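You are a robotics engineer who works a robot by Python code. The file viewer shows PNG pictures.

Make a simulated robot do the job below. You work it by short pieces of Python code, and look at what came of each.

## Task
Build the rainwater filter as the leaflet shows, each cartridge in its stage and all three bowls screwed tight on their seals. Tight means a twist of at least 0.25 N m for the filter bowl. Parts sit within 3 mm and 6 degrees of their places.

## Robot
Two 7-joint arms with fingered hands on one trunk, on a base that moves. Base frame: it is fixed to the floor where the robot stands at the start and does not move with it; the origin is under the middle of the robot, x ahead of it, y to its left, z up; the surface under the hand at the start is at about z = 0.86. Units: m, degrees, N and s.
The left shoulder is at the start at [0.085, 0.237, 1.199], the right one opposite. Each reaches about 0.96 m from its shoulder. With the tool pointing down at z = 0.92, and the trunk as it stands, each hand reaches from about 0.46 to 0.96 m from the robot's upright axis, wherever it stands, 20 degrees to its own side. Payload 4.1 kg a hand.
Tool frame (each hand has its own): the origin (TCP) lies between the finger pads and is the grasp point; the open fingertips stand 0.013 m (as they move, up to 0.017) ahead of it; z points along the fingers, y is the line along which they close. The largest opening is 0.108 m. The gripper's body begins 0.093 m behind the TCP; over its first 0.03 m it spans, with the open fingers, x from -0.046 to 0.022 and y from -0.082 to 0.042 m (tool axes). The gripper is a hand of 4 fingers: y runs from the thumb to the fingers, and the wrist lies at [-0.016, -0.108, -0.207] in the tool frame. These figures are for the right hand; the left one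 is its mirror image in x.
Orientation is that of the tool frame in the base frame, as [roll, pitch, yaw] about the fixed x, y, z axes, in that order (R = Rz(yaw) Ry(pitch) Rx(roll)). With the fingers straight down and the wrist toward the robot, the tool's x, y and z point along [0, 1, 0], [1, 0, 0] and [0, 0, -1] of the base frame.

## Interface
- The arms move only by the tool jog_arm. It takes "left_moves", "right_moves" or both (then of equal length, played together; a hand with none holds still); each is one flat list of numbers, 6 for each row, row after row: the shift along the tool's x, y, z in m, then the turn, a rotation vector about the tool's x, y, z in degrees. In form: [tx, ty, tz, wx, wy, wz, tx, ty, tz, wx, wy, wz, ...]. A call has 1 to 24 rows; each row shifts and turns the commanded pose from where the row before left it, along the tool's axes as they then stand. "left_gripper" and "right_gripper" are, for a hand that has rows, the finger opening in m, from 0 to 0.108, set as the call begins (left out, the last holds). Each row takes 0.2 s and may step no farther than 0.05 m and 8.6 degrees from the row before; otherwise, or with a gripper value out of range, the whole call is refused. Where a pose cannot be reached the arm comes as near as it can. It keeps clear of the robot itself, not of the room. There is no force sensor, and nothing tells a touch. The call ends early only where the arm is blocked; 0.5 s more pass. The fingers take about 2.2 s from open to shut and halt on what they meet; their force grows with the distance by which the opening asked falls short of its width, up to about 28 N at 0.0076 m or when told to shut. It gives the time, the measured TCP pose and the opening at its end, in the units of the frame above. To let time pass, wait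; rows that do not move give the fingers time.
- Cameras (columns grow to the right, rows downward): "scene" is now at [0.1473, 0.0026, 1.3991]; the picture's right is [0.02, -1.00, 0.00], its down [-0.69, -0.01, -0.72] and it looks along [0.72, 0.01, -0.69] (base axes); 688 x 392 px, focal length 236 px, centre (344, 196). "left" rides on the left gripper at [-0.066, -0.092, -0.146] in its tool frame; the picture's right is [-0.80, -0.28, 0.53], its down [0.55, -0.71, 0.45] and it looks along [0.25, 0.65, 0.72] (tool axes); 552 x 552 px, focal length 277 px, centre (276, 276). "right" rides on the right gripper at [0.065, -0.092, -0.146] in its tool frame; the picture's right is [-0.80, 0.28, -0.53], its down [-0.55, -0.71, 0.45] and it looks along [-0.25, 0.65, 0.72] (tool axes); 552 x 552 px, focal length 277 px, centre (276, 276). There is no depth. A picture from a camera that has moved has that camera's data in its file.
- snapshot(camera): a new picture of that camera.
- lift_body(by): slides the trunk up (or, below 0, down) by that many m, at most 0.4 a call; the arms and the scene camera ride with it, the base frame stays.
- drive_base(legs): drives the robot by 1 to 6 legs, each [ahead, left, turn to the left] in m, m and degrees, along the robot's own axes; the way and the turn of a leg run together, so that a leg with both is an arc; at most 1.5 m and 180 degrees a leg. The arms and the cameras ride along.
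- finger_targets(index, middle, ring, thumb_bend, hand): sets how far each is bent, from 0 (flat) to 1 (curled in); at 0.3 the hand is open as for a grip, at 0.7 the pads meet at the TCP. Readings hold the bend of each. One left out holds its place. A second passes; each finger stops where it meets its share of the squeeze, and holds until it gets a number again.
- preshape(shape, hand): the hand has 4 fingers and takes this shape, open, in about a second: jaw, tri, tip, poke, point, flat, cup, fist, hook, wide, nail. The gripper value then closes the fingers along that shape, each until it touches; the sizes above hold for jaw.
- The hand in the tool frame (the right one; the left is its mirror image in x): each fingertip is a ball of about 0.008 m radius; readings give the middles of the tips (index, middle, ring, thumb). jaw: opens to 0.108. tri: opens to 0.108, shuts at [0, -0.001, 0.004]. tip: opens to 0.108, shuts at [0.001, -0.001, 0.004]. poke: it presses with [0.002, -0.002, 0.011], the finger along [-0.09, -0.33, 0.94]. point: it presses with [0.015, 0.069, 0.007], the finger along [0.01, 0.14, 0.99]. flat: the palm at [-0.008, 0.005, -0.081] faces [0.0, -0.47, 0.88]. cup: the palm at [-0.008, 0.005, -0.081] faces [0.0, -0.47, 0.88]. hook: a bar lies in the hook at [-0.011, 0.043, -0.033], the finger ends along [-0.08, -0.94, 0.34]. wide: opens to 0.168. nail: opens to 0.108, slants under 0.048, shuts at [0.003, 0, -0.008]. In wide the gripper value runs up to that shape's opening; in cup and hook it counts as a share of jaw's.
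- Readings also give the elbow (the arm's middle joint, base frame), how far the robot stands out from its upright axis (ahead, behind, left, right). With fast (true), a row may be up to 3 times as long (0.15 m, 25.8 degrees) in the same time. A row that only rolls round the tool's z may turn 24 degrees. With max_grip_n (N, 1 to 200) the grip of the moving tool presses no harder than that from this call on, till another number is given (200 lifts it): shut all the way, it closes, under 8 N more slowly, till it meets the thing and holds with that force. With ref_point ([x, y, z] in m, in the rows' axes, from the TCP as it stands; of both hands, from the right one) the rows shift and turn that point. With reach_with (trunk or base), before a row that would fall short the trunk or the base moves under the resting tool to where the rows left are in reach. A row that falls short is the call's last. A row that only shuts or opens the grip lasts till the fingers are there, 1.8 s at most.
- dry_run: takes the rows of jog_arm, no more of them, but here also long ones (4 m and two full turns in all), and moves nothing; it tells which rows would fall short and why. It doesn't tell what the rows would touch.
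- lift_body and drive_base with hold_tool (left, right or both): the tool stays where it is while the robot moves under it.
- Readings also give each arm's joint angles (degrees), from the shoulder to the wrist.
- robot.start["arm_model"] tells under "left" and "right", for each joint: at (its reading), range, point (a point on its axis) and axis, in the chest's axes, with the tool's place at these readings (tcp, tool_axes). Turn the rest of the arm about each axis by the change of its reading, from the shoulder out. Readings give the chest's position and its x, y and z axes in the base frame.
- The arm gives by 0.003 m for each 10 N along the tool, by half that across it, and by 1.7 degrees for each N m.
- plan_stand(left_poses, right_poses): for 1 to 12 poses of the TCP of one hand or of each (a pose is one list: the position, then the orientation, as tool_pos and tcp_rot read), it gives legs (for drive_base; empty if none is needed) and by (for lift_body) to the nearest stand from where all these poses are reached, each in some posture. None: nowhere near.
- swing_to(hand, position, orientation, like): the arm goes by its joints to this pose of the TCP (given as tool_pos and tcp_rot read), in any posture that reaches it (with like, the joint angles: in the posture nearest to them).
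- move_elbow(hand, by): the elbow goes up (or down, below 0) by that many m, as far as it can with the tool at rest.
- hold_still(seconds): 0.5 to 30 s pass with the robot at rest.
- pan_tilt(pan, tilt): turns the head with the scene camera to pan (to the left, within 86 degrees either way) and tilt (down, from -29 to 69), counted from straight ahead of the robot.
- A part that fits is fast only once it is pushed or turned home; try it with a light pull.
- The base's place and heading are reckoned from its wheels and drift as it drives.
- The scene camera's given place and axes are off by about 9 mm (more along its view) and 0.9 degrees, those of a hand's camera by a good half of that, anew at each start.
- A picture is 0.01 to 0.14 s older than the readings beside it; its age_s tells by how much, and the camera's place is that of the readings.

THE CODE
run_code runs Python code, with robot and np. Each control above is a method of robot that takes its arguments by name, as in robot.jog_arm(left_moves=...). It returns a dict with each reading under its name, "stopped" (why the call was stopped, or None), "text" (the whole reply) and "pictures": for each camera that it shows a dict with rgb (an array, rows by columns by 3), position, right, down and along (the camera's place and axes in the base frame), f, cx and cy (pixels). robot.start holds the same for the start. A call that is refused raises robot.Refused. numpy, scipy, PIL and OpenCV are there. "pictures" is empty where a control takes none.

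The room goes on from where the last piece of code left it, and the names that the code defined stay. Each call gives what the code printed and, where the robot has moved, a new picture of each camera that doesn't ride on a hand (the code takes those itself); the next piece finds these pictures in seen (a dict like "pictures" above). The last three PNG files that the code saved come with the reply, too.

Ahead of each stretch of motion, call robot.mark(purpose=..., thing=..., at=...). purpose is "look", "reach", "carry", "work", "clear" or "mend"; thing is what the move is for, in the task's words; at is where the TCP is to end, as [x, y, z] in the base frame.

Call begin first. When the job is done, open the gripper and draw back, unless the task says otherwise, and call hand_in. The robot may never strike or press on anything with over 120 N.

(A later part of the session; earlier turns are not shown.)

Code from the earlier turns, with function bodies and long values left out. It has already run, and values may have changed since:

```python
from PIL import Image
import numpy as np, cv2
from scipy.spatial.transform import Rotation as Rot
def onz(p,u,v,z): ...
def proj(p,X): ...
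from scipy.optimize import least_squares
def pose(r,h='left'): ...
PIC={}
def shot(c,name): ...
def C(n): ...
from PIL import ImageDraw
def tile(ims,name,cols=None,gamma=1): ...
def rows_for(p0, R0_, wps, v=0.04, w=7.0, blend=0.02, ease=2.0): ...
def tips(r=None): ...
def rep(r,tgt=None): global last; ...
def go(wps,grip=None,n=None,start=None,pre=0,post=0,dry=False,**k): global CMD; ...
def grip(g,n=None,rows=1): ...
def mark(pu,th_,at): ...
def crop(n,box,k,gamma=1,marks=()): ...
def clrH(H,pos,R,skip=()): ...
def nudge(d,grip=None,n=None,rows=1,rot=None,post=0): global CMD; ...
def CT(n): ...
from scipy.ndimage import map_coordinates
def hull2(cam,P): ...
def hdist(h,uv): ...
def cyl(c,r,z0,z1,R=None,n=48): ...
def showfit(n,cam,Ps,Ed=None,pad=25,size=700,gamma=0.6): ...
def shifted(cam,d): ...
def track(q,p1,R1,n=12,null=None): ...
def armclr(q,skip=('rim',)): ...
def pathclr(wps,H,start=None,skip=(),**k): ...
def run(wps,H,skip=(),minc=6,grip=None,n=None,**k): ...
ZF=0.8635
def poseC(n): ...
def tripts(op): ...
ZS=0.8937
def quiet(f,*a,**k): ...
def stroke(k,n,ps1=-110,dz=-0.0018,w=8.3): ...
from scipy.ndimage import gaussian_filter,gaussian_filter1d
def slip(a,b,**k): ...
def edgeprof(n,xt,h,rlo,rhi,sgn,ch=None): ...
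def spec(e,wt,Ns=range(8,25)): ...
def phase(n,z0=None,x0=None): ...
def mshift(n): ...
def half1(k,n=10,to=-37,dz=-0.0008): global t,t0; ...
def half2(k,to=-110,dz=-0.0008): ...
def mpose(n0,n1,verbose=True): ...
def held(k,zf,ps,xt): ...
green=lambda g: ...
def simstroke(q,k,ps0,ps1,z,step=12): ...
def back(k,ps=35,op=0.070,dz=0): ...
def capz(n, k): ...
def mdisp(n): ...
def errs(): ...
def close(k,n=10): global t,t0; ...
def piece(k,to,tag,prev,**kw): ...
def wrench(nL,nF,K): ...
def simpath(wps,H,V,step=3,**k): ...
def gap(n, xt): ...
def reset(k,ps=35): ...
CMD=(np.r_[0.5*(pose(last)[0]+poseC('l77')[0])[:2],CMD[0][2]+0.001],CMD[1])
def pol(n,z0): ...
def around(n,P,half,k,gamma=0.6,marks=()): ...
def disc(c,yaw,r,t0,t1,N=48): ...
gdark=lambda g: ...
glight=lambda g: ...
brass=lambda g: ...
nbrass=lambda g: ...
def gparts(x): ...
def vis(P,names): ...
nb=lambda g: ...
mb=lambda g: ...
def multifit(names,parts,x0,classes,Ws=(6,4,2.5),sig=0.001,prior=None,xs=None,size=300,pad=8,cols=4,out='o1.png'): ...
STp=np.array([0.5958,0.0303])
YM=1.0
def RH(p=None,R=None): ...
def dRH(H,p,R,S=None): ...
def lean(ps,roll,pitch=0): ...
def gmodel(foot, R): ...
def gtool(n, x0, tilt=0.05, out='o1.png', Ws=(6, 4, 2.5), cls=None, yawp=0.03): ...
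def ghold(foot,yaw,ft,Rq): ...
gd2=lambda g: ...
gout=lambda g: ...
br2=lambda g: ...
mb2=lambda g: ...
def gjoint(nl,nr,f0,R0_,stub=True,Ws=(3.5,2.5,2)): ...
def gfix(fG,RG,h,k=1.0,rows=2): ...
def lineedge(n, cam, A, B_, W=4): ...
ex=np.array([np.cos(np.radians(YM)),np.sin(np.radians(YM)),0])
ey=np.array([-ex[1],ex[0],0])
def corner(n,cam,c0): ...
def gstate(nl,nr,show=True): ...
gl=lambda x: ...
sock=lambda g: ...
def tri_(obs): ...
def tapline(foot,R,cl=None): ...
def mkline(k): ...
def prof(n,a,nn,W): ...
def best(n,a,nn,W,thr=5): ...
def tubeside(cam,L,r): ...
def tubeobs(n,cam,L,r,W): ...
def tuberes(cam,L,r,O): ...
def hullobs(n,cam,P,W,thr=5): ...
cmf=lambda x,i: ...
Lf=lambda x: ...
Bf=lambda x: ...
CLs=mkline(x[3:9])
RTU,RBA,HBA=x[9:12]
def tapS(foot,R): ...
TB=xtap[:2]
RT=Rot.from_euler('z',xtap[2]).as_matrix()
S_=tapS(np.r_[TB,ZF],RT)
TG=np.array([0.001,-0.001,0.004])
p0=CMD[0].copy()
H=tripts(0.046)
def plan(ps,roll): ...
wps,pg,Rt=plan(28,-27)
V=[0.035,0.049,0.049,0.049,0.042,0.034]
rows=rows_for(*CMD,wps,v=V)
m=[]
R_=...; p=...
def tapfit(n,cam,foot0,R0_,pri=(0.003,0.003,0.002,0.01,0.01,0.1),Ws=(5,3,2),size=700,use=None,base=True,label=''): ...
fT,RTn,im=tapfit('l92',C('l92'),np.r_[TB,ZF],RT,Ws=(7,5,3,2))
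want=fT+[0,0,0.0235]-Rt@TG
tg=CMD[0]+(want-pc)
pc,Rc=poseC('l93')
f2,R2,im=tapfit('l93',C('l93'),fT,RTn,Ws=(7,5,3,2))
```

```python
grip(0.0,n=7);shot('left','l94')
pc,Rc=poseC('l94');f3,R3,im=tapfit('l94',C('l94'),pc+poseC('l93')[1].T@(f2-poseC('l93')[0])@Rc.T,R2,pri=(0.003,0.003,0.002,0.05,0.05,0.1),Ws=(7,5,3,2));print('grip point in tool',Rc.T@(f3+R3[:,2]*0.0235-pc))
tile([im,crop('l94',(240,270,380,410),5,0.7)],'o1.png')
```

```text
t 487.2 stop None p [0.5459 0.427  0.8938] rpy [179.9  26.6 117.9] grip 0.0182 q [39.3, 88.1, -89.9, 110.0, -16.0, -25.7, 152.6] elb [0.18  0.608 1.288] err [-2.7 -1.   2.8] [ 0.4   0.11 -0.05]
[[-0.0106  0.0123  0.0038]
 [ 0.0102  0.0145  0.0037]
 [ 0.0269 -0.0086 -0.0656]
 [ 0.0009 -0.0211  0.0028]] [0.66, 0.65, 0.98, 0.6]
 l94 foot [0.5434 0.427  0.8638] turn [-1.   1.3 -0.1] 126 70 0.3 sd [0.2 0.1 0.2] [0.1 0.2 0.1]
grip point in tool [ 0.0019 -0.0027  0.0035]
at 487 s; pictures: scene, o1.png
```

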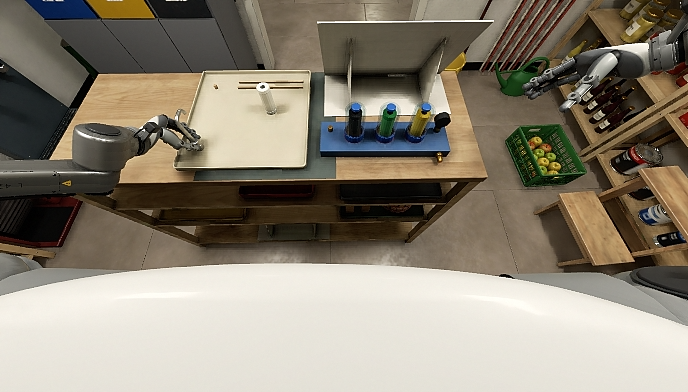

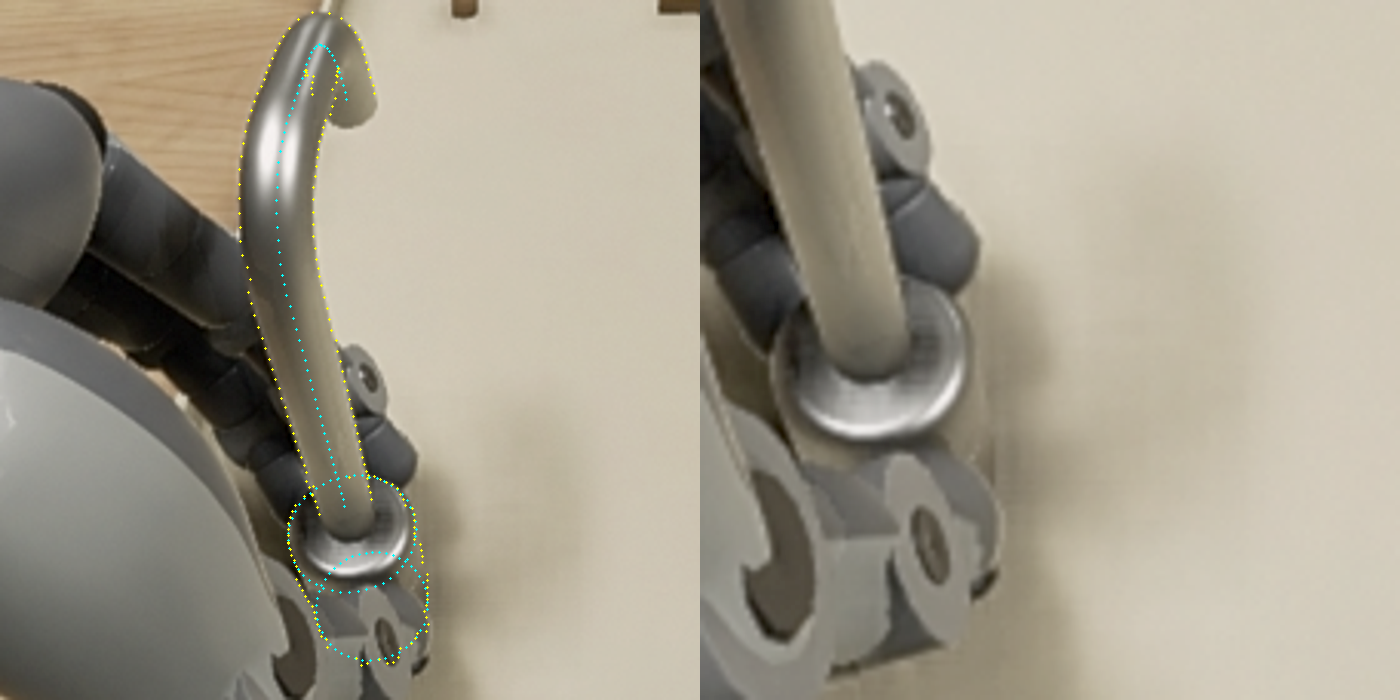

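```python
useT=lambda uv:(uv[:,1]<352)
def taphand(n,ft0,Rq0,**k):
    f_,R_,im=tapfit(n,CT(n),ft0,Rq0,pri=(0.003,0.003,0.003,0.05,0.05,0.05),use=useT,label='in tool',**k);return f_,R_,im
pc,Rc=poseC('l94');ftT,RqT,im=taphand('l94',Rc.T@(f3-pc),Rc.T@R3);print(pc+Rc@ftT,Rot.from_matrix(Rc@RqT).as_euler('xyz',degrees=True))
L=tapline(ftT,RqT);Ht=np.vstack([tripts(0.019),np.c_[L,np.full(len(L),0.005)],[[*(ftT+RqT[:,2]*h),0.0124] for h in (0.012,0.024)]])
p0=CMD[0].copy();off=p0-pc;pe,Re=ghold(np.r_[STp,ZS+0.045],YM,ftT,RqT)
wps=[(p0+[0,0,0.035],CMD[1]),(p0+[0.005,-0.06,0.075],CMD[1]),(pe+[-0.01,0.10,0.012],Re),(pe,Re)];V=[0.016,0.04,0.048,0.035]
simpath(wps,Ht,V);print(pathclr(wps,Ht,skip=(),v=V),off);im.save('o1.png')
```

```text
in tool l94 foot [ 0.0123 -0.0028  0.0247] turn [-0.3 -0.   0.2] 128 34 0.24 sd [0.1 0.3 0.2] [0.3 0.1 0.1]
[0.544  0.4272 0.8637] [-0.8483  0.9012  2.2301]
2 [0.549 0.425 0.923] 28 [ 44.  91. -92. 114. -11. -25. 149.] (38, 'rimL20') (289, 'white')
5 [0.56  0.323 0.968] 28 [ 56.  86. -97. 128.   3. -44. 140.] (102, 'rimN41') (238, 'white')
8 [0.58  0.182 0.976] 27 [ 63.  67. -97. 131.  11. -67. 142.] (81, 'white') (194, 'white')
11 [0.594 0.065 0.97 ] 27 [ 68.  48. -96. 126.  16. -79. 145.] (58, 'leaf0') (122, 'Cc')
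13 [0.598 0.031 0.966] 27 [ 69.  43. -95. 123.  18. -81. 145.] (28, 'Cc') (93, 'Cc')
rows 14 hand (20, 'rimL20', array([0.549, 0.428, 0.893])) arm (93, 'Cc', array([0.598, 0.031, 0.966])) q [ 69.  43. -95. 123.  18. -81. 145.]
20 [ 0.0022 -0.0005 -0.0003]
at 487 s; pictures: o1.png
```

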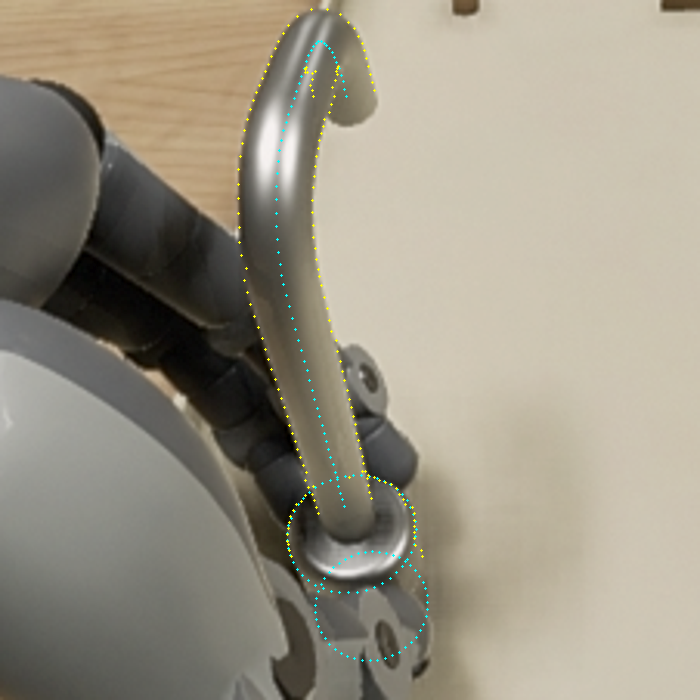

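```python
pe,Re=ghold(np.r_[STp+[0,0.024],ZS+0.036],YM,ftT,RqT)
wps=[(p0+[0,0,0.035],CMD[1]),(p0+[0.005,-0.06,0.075],CMD[1]),(pe+[-0.01,0.09,0.015],Re),(pe,Re)]
mark('carry','tap',ghold(np.r_[STp,ZS],YM,ftT,RqT)[0])
run(wps,Ht,v=V,grip=0.0,n=18);shot('left','l95');shot('right','r95');shot('scene','s95')
ftT,RqT,im=taphand('l95',ftT,RqT,Ws=(6,4,2.5,2));pc,Rc=poseC('l95');print(pc+Rc@ftT,Rot.from_matrix(Rc@RqT).as_euler('xyz',degrees=True),tips())
tile([im,crop('l95',(200,230,460,490),2.69,0.7)],'o1.png')
```

```text
rows 14 hand (20, 'rimL20', array([0.549, 0.428, 0.893])) arm (106, 'Cc', array([0.598, 0.055, 0.957])) q [ 67.  46. -96. 123.  15. -78. 145.]
t 491.3 stop None p [0.5989 0.0564 0.9594] rpy [178.2  26.  115.8] grip 0.0144 q [65.4, 45.8, -94.5, 123.5, 14.4, -79.4, 143.6] elb [0.408 0.433 1.211] err [1.1 1.3 2. ] [ 0.24 -0.14 -0.08]
in tool l95 foot [0.0096 0.0001 0.0206] turn [-10.9  -1.7   3.9] 106 36 0.53 sd [0.2 0.2 0.3] [0.3 0.1 0.1]
[0.5979 0.0573 0.9348] [  3.4686 -11.3096   1.9396] [[-0.0091  0.0119  0.0054]
 [ 0.0099  0.0136  0.0039]
 [ 0.0272 -0.005  -0.0711]
 [ 0.0016 -0.0188  0.0031]]
at 491 s; pictures: scene, o1.png
```

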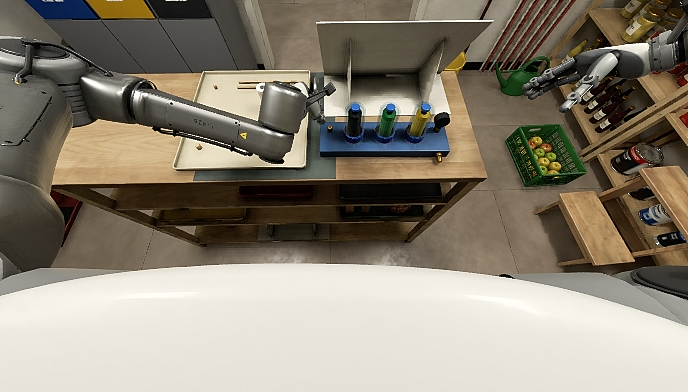

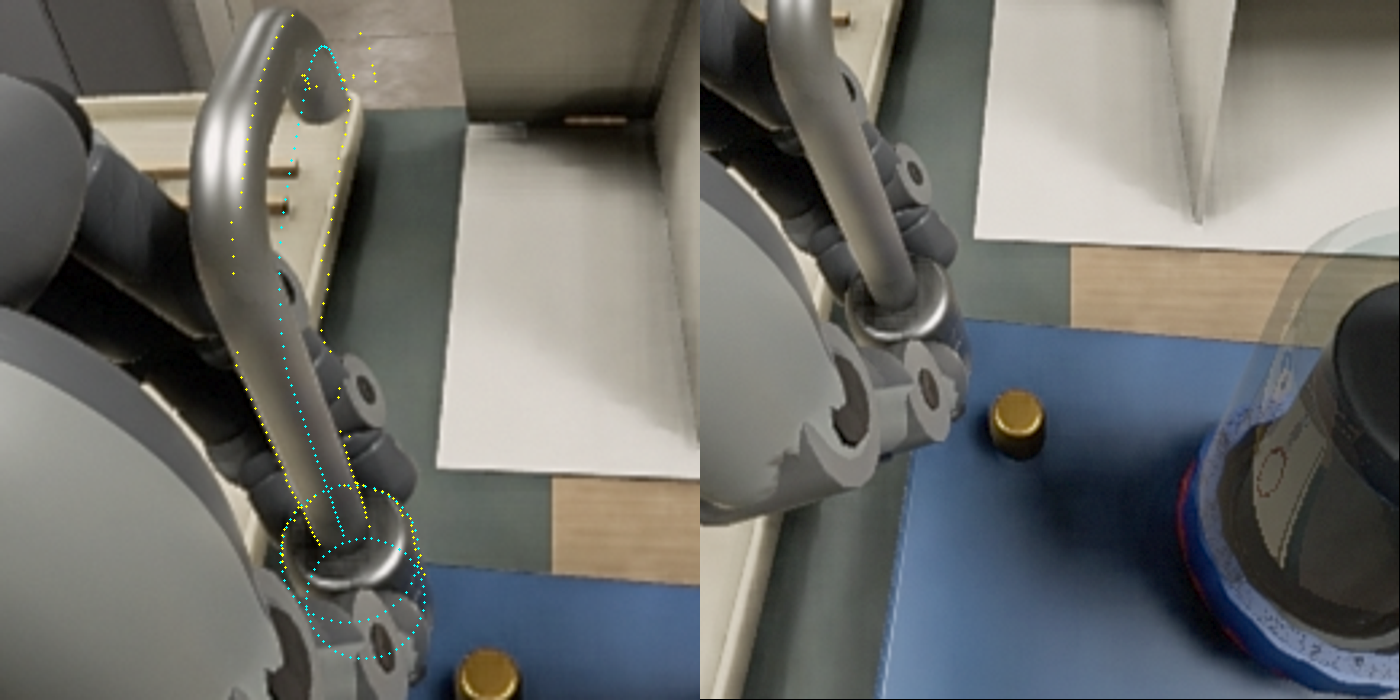

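```python
tile([crop(n,(190,150,330,390),5,0.7) for n in ('l94','l95')],'o1.png');crop('s95',(280,70,380,160),9,0.7).save('o2.png')
```

```text
at 491 s; pictures: o1.png, o2.png
```

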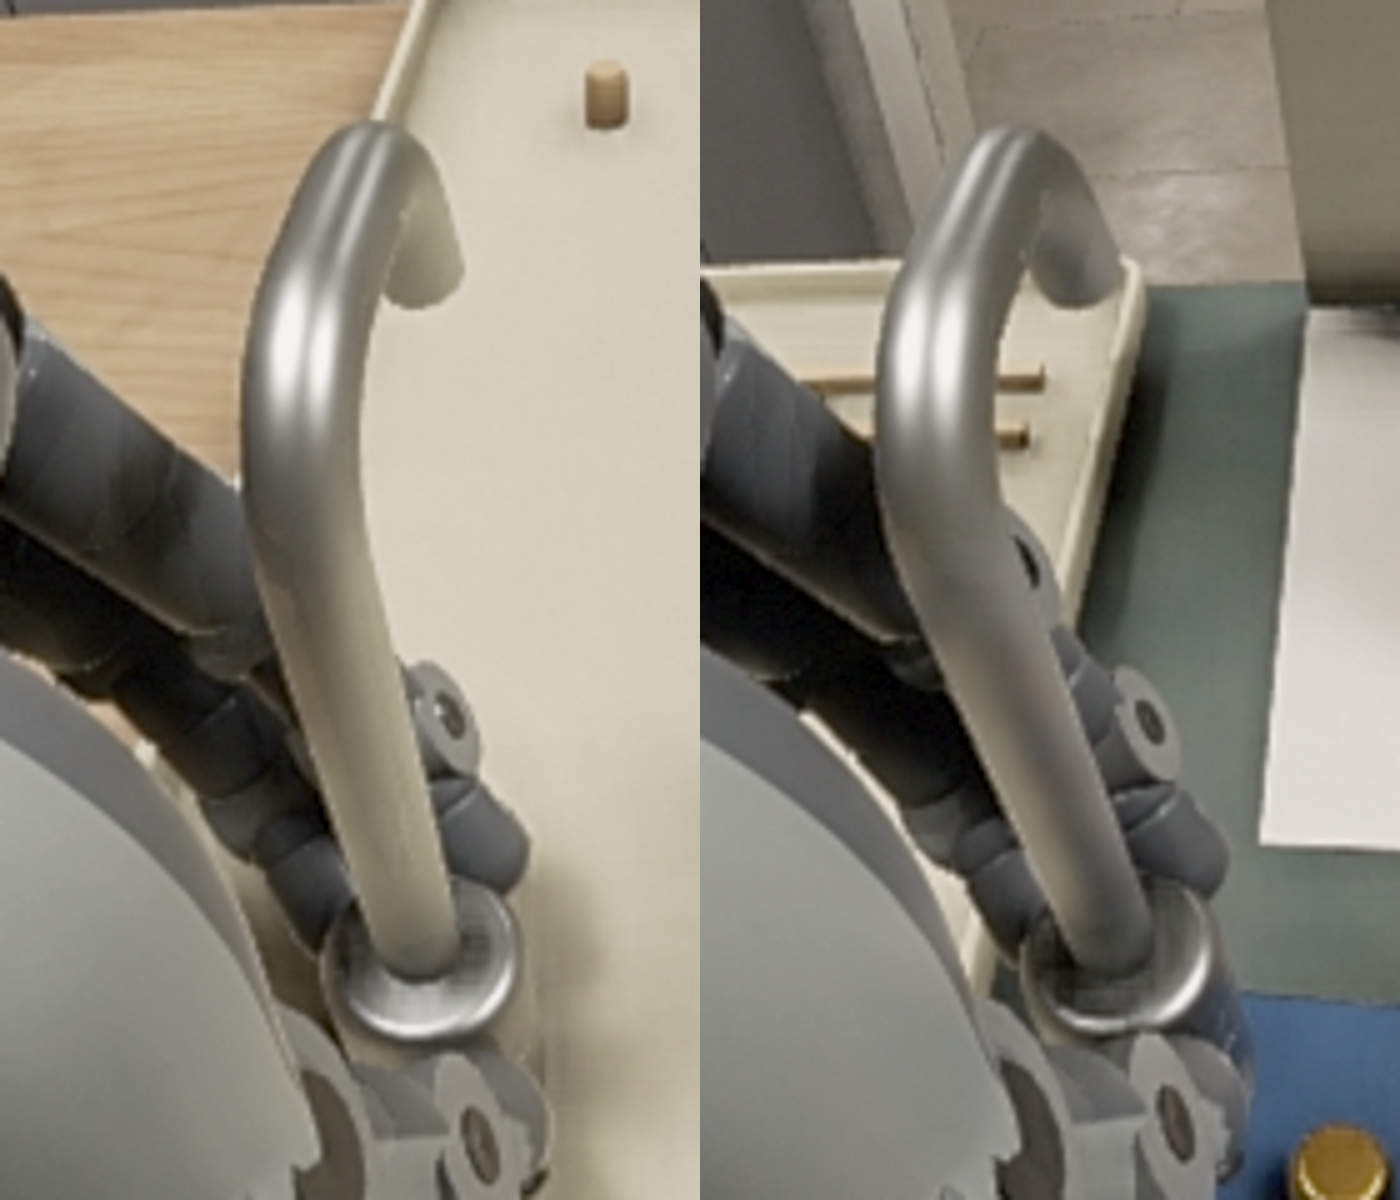

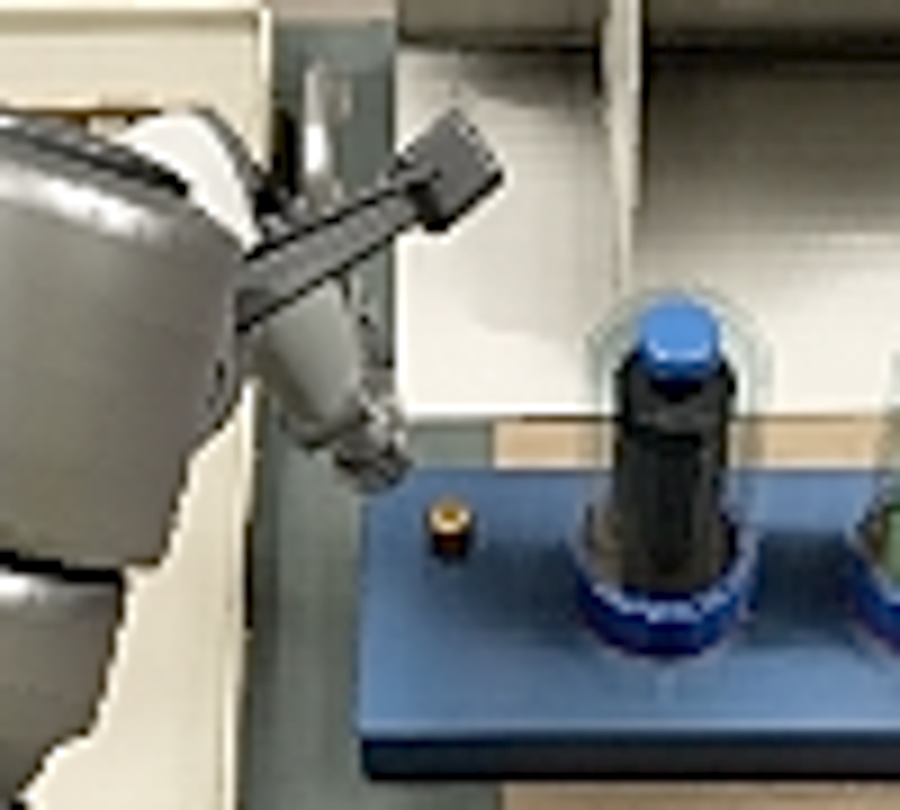

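```python
pc4,Rc4=poseC('l94');ft4,Rq4,_=taphand('l94',Rc4.T@(f3-pc4),Rc4.T@R3)
cam=CT('l95');idx=[64,50,30];Pm=np.vstack([np.c_[CLs[idx,0],np.zeros(3),CLs[idx,1]],[[0,0,HBA]]])
uv4=proj(cam,ft4+Pm@Rq4.T);print((uv4-(190,150))*5)
tgt=uv4+np.array([(-44,0),(-58,3),(-63,0),(-2,-3)])/5
s=least_squares(lambda x:np.r_[(proj(cam,ft4+x[:3]+Pm@(Rot.from_rotvec(x[3:]).as_matrix()@Rq4).T)-tgt).ravel(),x[:3]/0.003,x[3:]/0.1],np.zeros(6),x_scale=.01);print(s.x,s.fun.round(1))
ftT,RqT,im=taphand('l95',ft4+s.x[:3],Rot.from_rotvec(s.x[3:]).as_matrix()@Rq4,Ws=(3,2.5,2))
pc,Rc=poseC('l95');print(pc+Rc@ftT,Rot.from_matrix(Rc@RqT).as_euler('xyz',degrees=True),'grip point',ftT+RqT[:,2]*0.0235);im.save('o1.png')
xs_=multifit(['l95'],lambda x:[cyl(x[:2],0.0072,ZS,ZS+0.0138)],STp,[(nb,mb2)],sig=1e-5,size=500,pad=14,cols=1,out='o2.png',Ws=(5,2.5))
```

```text
in tool l94 foot [ 0.0123 -0.0028  0.0247] turn [-0.3 -0.   0.2] 128 34 0.24 sd [0.1 0.3 0.2] [0.3 0.1 0.1]
[[414.4071 260.6275]
 [361.1555 179.3971]
 [301.7583 471.0103]
 [422.1258 962.4964]]
[-0.0014 -0.0002  0.0007  0.021  -0.0581 -0.0125] [ 0.4  0.1 -0.5 -0.1  0.3  0.  -0.3  0.  -0.5 -0.1  0.2  0.2 -0.6 -0.1]
in tool l95 foot [ 0.0107 -0.0032  0.0255] turn [-0.1 -0.2 -0.1] 122 35 0.26 sd [0.1 0.3 0.2] [0.3 0.1 0.1]
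[0.5956 0.0548 0.9298] [-3.6727 -0.4847  1.1805] grip point [ 0.0017 -0.0021  0.0039]
[0.594  0.0319] shifts [[0.0, 0.0, 0.0]] [[30]] 0.2
at 491 s; pictures: o1.png, o2.png
```

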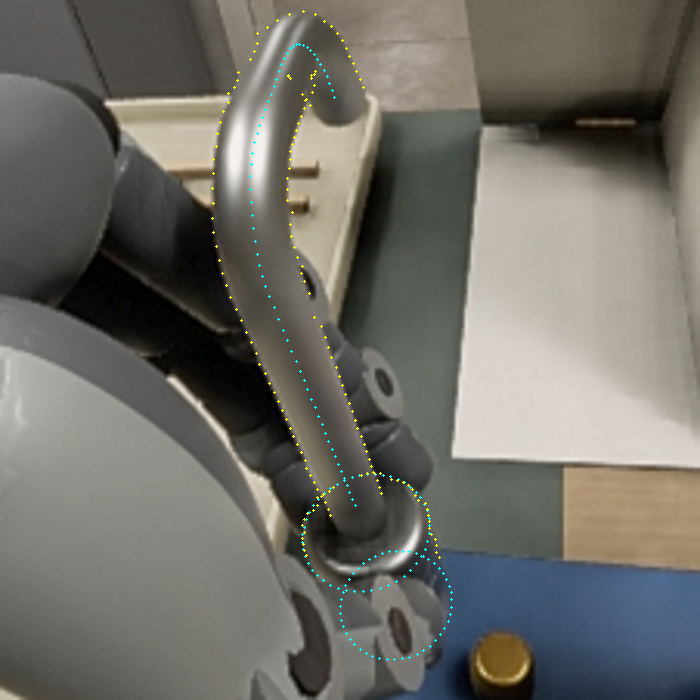

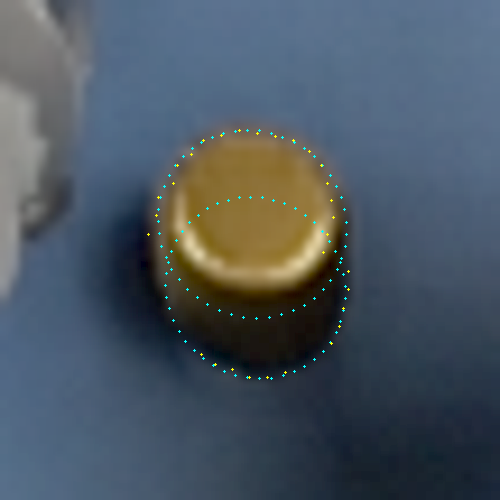

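```python
def edges2(n,cam,o=None):
    # offsets of the manifold's front edge and tap-end edge from the nominal stub
    S0_=np.r_[STp,ZS];a,b=o if o is not None else (0.034,0.0295)
    for W in (6,3):
        e1=lineedge(n,cam,S0_+ex*a-ey*0.018,S0_+ex*a-ey*0.040,W=W);e2=lineedge(n,cam,S0_+ey*b-ex*0.040,S0_+ey*b-ex*0.070,W=W)
        P1=np.array([np.ravel(onz(cam,*q,ZS)) for q in e1]);P2=np.array([np.ravel(onz(cam,*q,ZS)) for q in e2])
        a=np.median((P1-S0_)@ex);b=np.median((P2-S0_)@ey)
    im=crop(n,(200,300,420,520),3.18,0.7);d=ImageDraw.Draw(im)
    for u,v in (np.vstack([e1,e2])-(200,300))*3.18: d.ellipse([u-1,v-1,u+1,v+1],fill='yellow')
    return np.array([a,b]),im
sh=STp-xs_;EO,im1=edges2('l95',shifted(C('l95'),sh));print(sh,EO);im1.save('o2.png')
fW=pc+Rc@ftT+np.r_[sh,0];RW_=Rc@RqT
def tfix(fW,RW_,h,k=1.0,rows=2,go_=True):
    rv=np.degrees(Rot.from_matrix(Rot.from_euler('z',YM,degrees=True).as_matrix()@RW_.T).as_rotvec())*k;d=np.r_[STp,ZS+h]-fW
    pc,Rc=poseC(lastL[0]);Q=Rot.from_rotvec(np.radians(rv)).as_matrix();c=Rc@ftT;dd=d+c-Q@c
    print('fix',(d*1000).round(1),rv.round(1),(dd*1000).round(1));return dd,rv
lastL=['l95'];dd,rv=tfix(fW,RW_,0.0195)
Q=Rot.from_rotvec(np.radians(rv)).as_matrix();Rn=Q@CMD[1]
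wps=[(CMD[0]+dd*[0.85,0.85,0.45],Rn),(CMD[0]+dd,Rn)]
L=tapline(ftT,RqT);Ht=np.vstack([tripts(0.016),np.c_[L,np.full(len(L),0.005)],[[*(ftT+RqT[:,2]*h),0.0124] for h in (0.012,0.024)]])
print(clrH(Ht,wps[-1][0]-[0,0,0.02],Rn))
run(wps,Ht,v=[0.01,0.007]);shot('left','l96');shot('right','r96');shot('scene','s96')
def tstate(n,out='o1.png'):
    global ftT,RqT
    lastL[0]=n;ftT,RqT,im=taphand(n,ftT,RqT,Ws=(3,2.5,2));o,im2=edges2(n,C(n),EO);sh=(ex*(EO[0]-o[0])+ey*(EO[1]-o[1]))[:2];pc,Rc=poseC(n)
    fW=pc+Rc@ftT+np.r_[sh,0];RW_=Rc@RqT;print('foot off stub mm',((fW-np.r_[STp,ZS])*1000).round(2),'attitude',Rot.from_matrix(RW_).as_euler('xyz',degrees=True).round(1),'shift',(sh*1000).round(1),'z by reading',round((pose(last)[0][2]-pc[2])*1000,1))
    tile([im,im2],out);return fW,RW_
fW,RW_=tstate('l96')
```

```text
[ 0.0018 -0.0016] [0.0343 0.0278]
fix [ -1.6 -22.9 -16.6] [ 3.7  0.6 -0.2] [ -1.3 -24.7 -16.5]
(28, 'Cc')
rows 6 hand (28, 'Cc', array([0.596, 0.031, 0.942])) arm (76, 'Cc', array([0.596, 0.03 , 0.941])) q [ 67.  40. -96. 120.  17. -83. 143.]
t 493.0 stop None p [0.5968 0.0299 0.9434] rpy [177.2  22.7 115.4] grip 0.0132 q [67.0, 40.1, -96.0, 120.3, 16.7, -83.3, 143.2] elb [0.423 0.398 1.202] err [ 0.3 -0.5  2.5] [-0.06 -0.09  0.09]
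in tool l96 foot [ 0.0102 -0.0027  0.0267] turn [-2.1 -1.1  0.3] 118 32 0.37 sd [0.1 0.3 0.2] [0.4 0.1 0.2]
foot off stub mm [ 1.   -1.49 19.93] attitude [-0.2 -2.2  1.6] shift [ 1.2 -0.7] z by reading 1.1
at 493 s; pictures: scene, o2.png, o1.png
```

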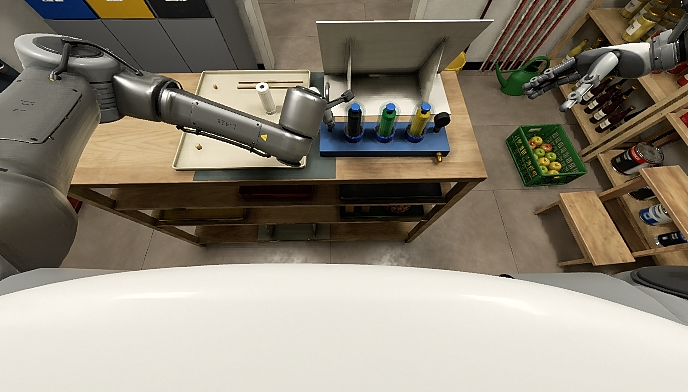

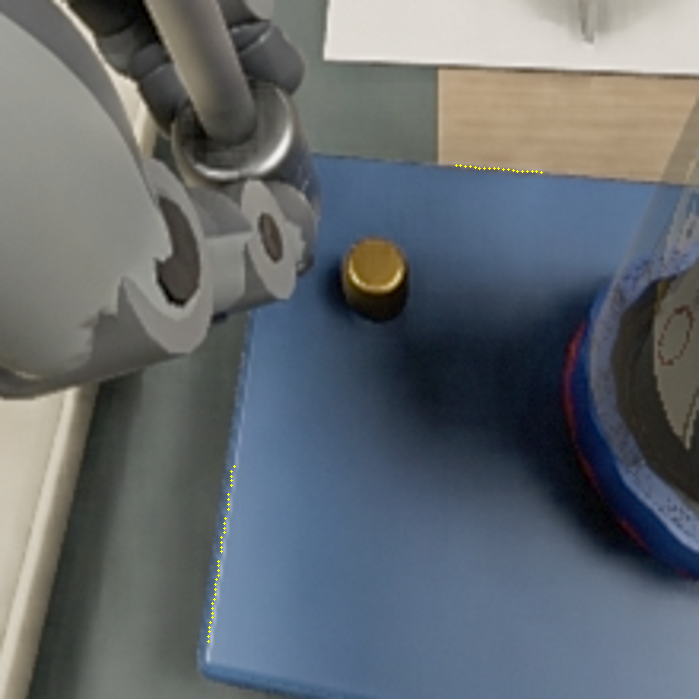

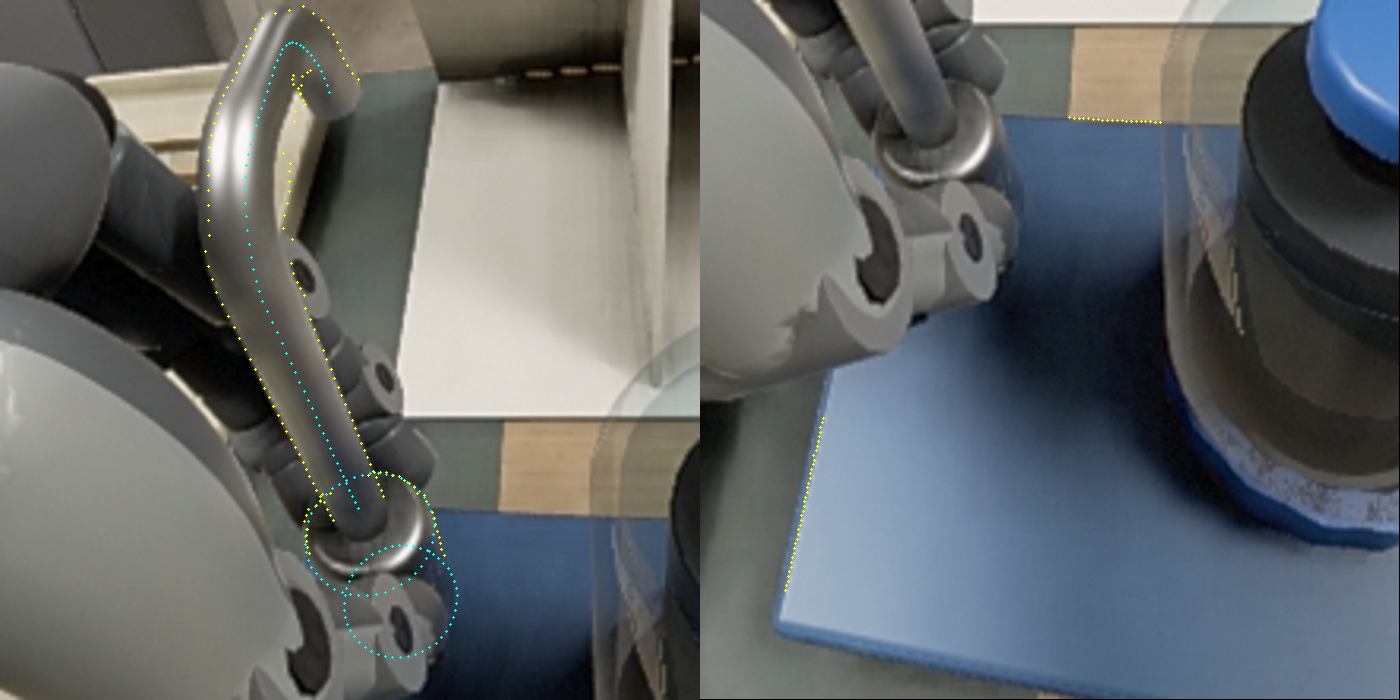

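```python
ft95,Rq95,_=quiet(taphand,'l95',ft4+s.x[:3],Rot.from_rotvec(s.x[3:]).as_matrix()@Rq4,Ws=(3,2.5,2))
def tapcost(n,f_,R_):
    cam=CT(n);L=tapline(f_,R_);c=proj(cam,L);tn=np.gradient(c,axis=0);tn/=np.linalg.norm(tn,axis=1)[:,None];nn=np.c_[-tn[:,1],tn[:,0]];Gx,Gy=GR[n];v=0
    for Q in tubeside(cam,L,RTU):
        uv=[Q[:,1]-0.5,Q[:,0]-0.5];g=np.stack([map_coordinates(Gx[...,k],uv,order=1)*nn[:,0]+map_coordinates(Gy[...,k],uv,order=1)*nn[:,1] for k in range(3)],1);v+=np.minimum(np.linalg.norm(g,axis=1),14).sum()
    return v
GR={}
def tapsearch(n,f0,R0_,rng=4):
    G=gaussian_filter(PIC[n]['rgb'].astype(np.float32),(0.9,0.9,0));GR[n]=(np.gradient(G,axis=1),np.gradient(G,axis=0));g=f0+R0_[:,2]*0.0235;res=[]
    for a in np.arange(-rng,rng+.1,1):
        for b in np.arange(-rng,rng+.1,0.5):
            for c in (-2,0,2):
                R_=R0_@Rot.from_rotvec([b,a,c],degrees=True).as_matrix();res.append((tapcost(n,g-R_[:,2]*0.0235,R_),b,a,c))
    res.sort(reverse=True);print(np.round(res[:3],1).tolist());R_=R0_@Rot.from_rotvec(res[0][1:],degrees=True).as_matrix();return g-R_[:,2]*0.0235,R_
ftT,RqT=tapsearch('l96',ft95,Rq95);fW,RW_=tstate('l96');print(Rot.from_matrix(Rq95.T@RqT).as_rotvec(degrees=True),ftT+RqT[:,2]*0.0235)
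tile([crop(n,(240,310,320,390),8.7,0.6,) for n in ('l95','l96')],'o2.png')
```

```text
[[1416.0, -0.5, -1.0, 2.0], [1411.4, 0.0, -2.0, 2.0], [1394.7, -1.0, 0.0, 0.0]]
in tool l96 foot [ 0.0097 -0.0042  0.0263] turn [ 2.  -0.9  1.8] 122 33 0.31 sd [0.1 0.3 0.2] [0.3 0.1 0.1]
foot off stub mm [-0.17 -2.43 20.4 ] attitude [-1.8 -0.1  0.7] shift [ 1.2 -0.7] z by reading 1.1
[-1.6987 -0.2123 -0.4898] [ 0.0013 -0.0029  0.0044]
at 493 s; pictures: o1.png, o2.png
```

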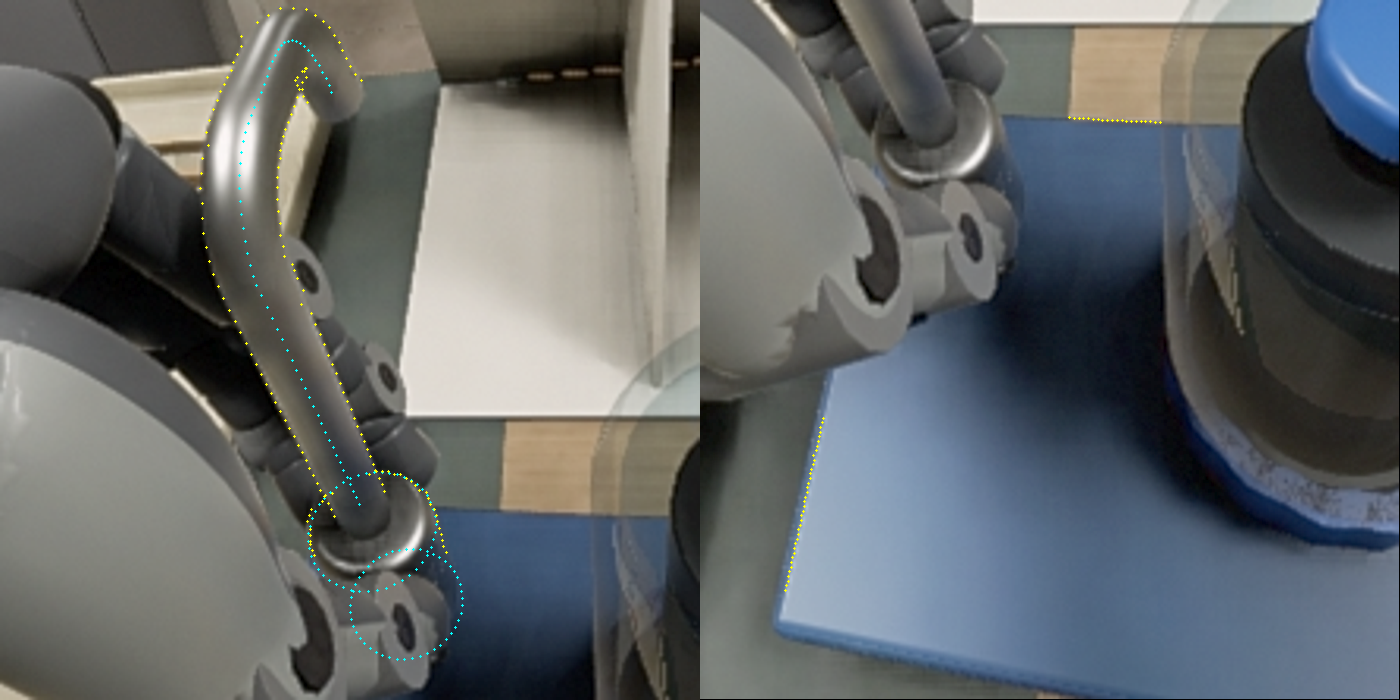

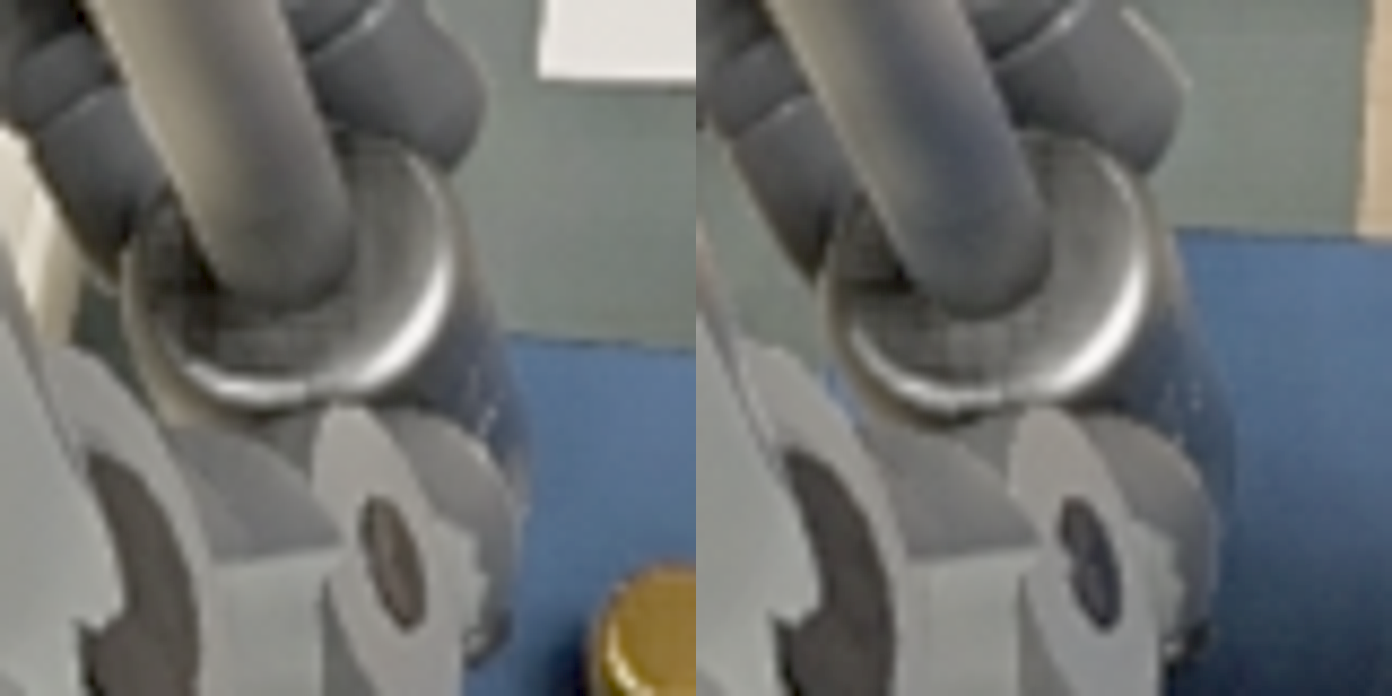

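```python
def ov(n,f_,R_,box=(240,310,320,390),k=8.7):
    im=crop(n,box,k,0.6);d=ImageDraw.Draw(im);cam=CT(n)
    for P,col in ((cyl(f_,RBA,0,HBA,R_),'cyan'),(cyl(f_,RTU,HBA+0.0015,HBA+0.0015,R_),'yellow')):
        for u,v in (proj(cam,P)-box[:2])*k: d.ellipse([u-1.2,v-1.2,u+1.2,v+1.2],fill=col)
    for Q in tubeside(cam,tapline(f_,R_),RTU):
        for u,v in (Q-box[:2])*k: d.ellipse([u-1.2,v-1.2,u+1.2,v+1.2],fill='red')
    return im
pc3,Rc3=poseC('l93')
tile([ov('l93',Rc3.T@(f2-pc3),Rc3.T@R2),ov('l94',ft4,Rq4),ov('l95',ft95,Rq95),ov('l96',ftT,RqT)],'o1.png',cols=2)
```

```text
at 493 s; pictures: o1.png
```

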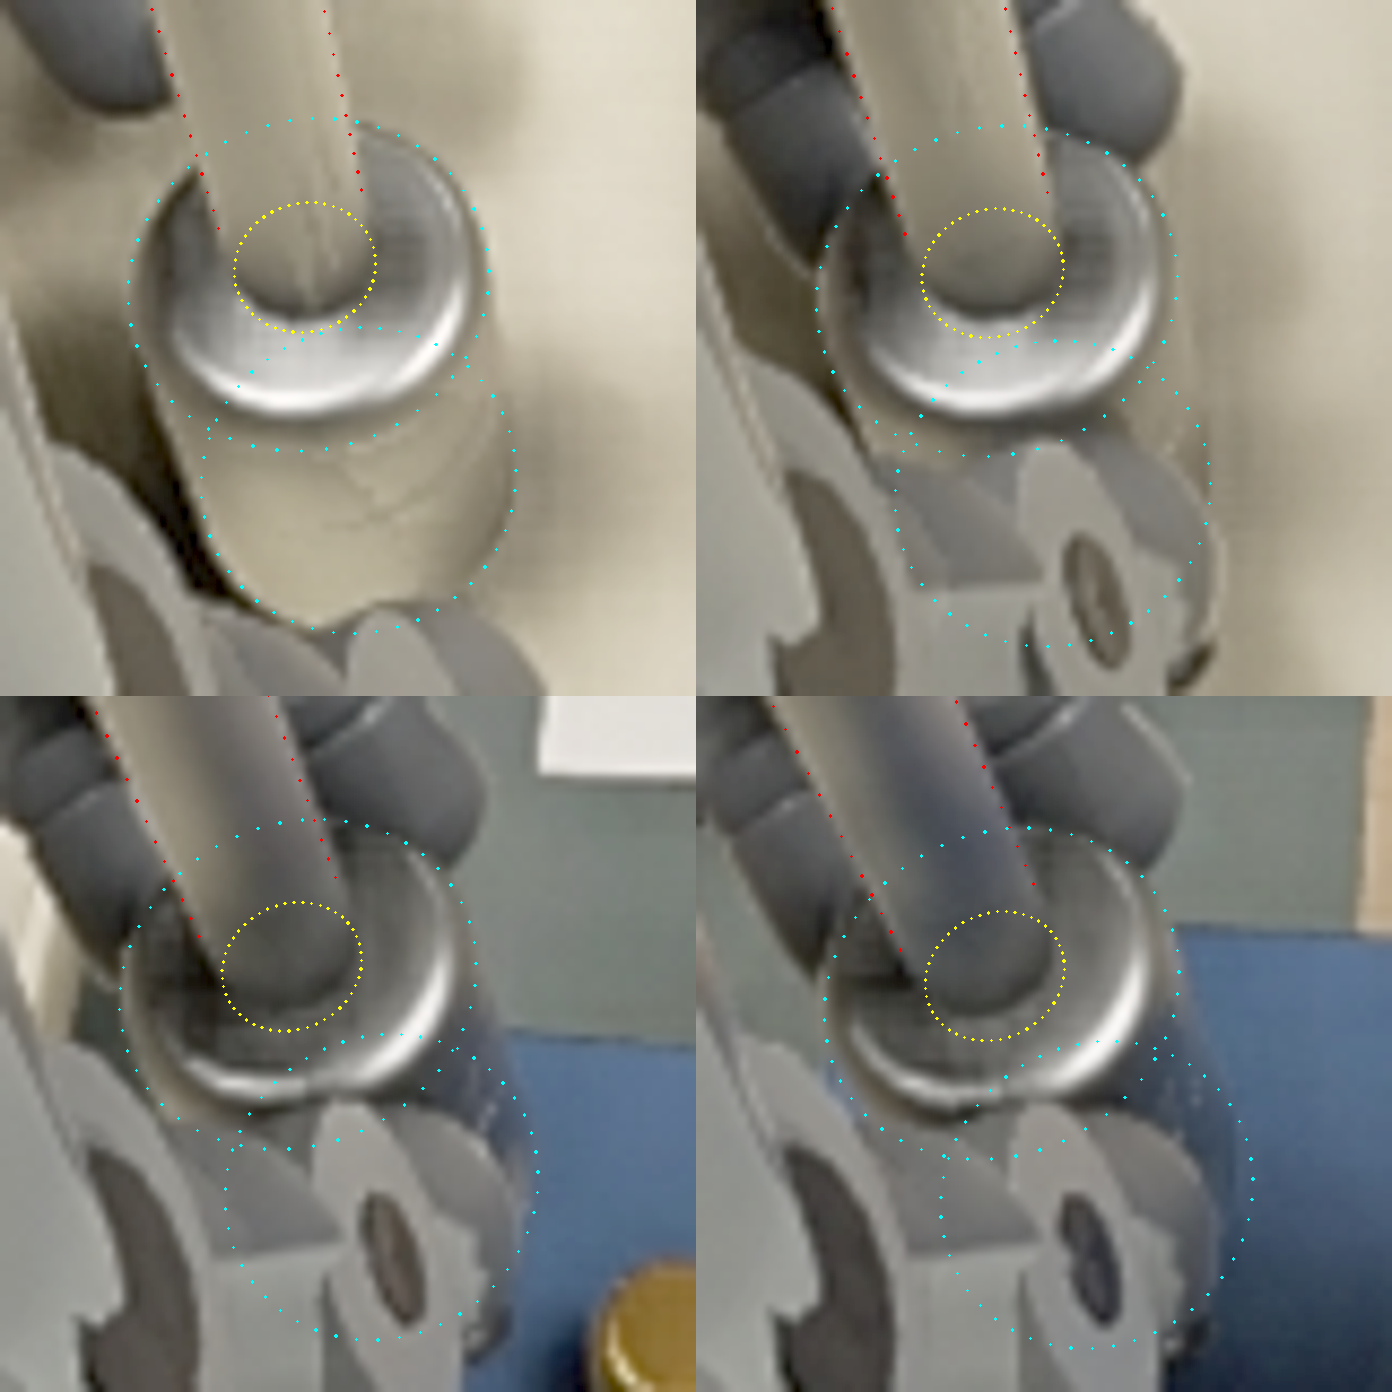

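```python
fWc=fW+[0.0007,0.0009,0];dd,rv=tfix(fWc,RW_,0.0175);dd[1]+=0.0003
nudge(dd,rot=rv,rows=2);shot('left','l97');shot('right','r97');shot('scene','s97')
ft96,Rq96=ftT.copy(),RqT.copy()
ftT,RqT=tapsearch('l97',ft96,Rq96,2);fW,RW_=tstate('l97');tile([ov('l96',ft96,Rq96),ov('l97',ftT,RqT)],'o2.png')
```

```text
fix [-0.5  1.5 -2.9] [1.8 0.1 0.3] [-0.5  0.7 -2.8]
t 493.9 stop None p [0.5961 0.0318 0.9383] rpy [176.4  20.8 115.1] grip 0.0136 q [67.3, 39.2, -96.5, 119.8, 17.4, -84.7, 142.4] elb [0.427 0.388 1.201] err [0.1 0.4 0.2] [ 0.22 -0.08 -0.26]
moved [-0.7  1.9 -5.1] tips [-0.0091  0.0119  0.0054  0.0016 -0.0188  0.0031]
[[1447.1, -0.5, 1.0, 0.0], [1438.1, 0.5, 0.0, 0.0], [1437.3, 0.0, 0.0, 0.0]]
in tool l97 foot [ 0.0096 -0.0043  0.0264] turn [-0.4 -0.2  0.9] 124 30 0.32 sd [0.1 0.3 0.2] [0.2 0.1 0.1]
foot off stub mm [-1.06 -0.66 15.51] attitude [-0.1  0.4 -0.1] shift [ 1.7 -1.6] z by reading 0.8
at 494 s; pictures: scene, o1.png, o2.png
```

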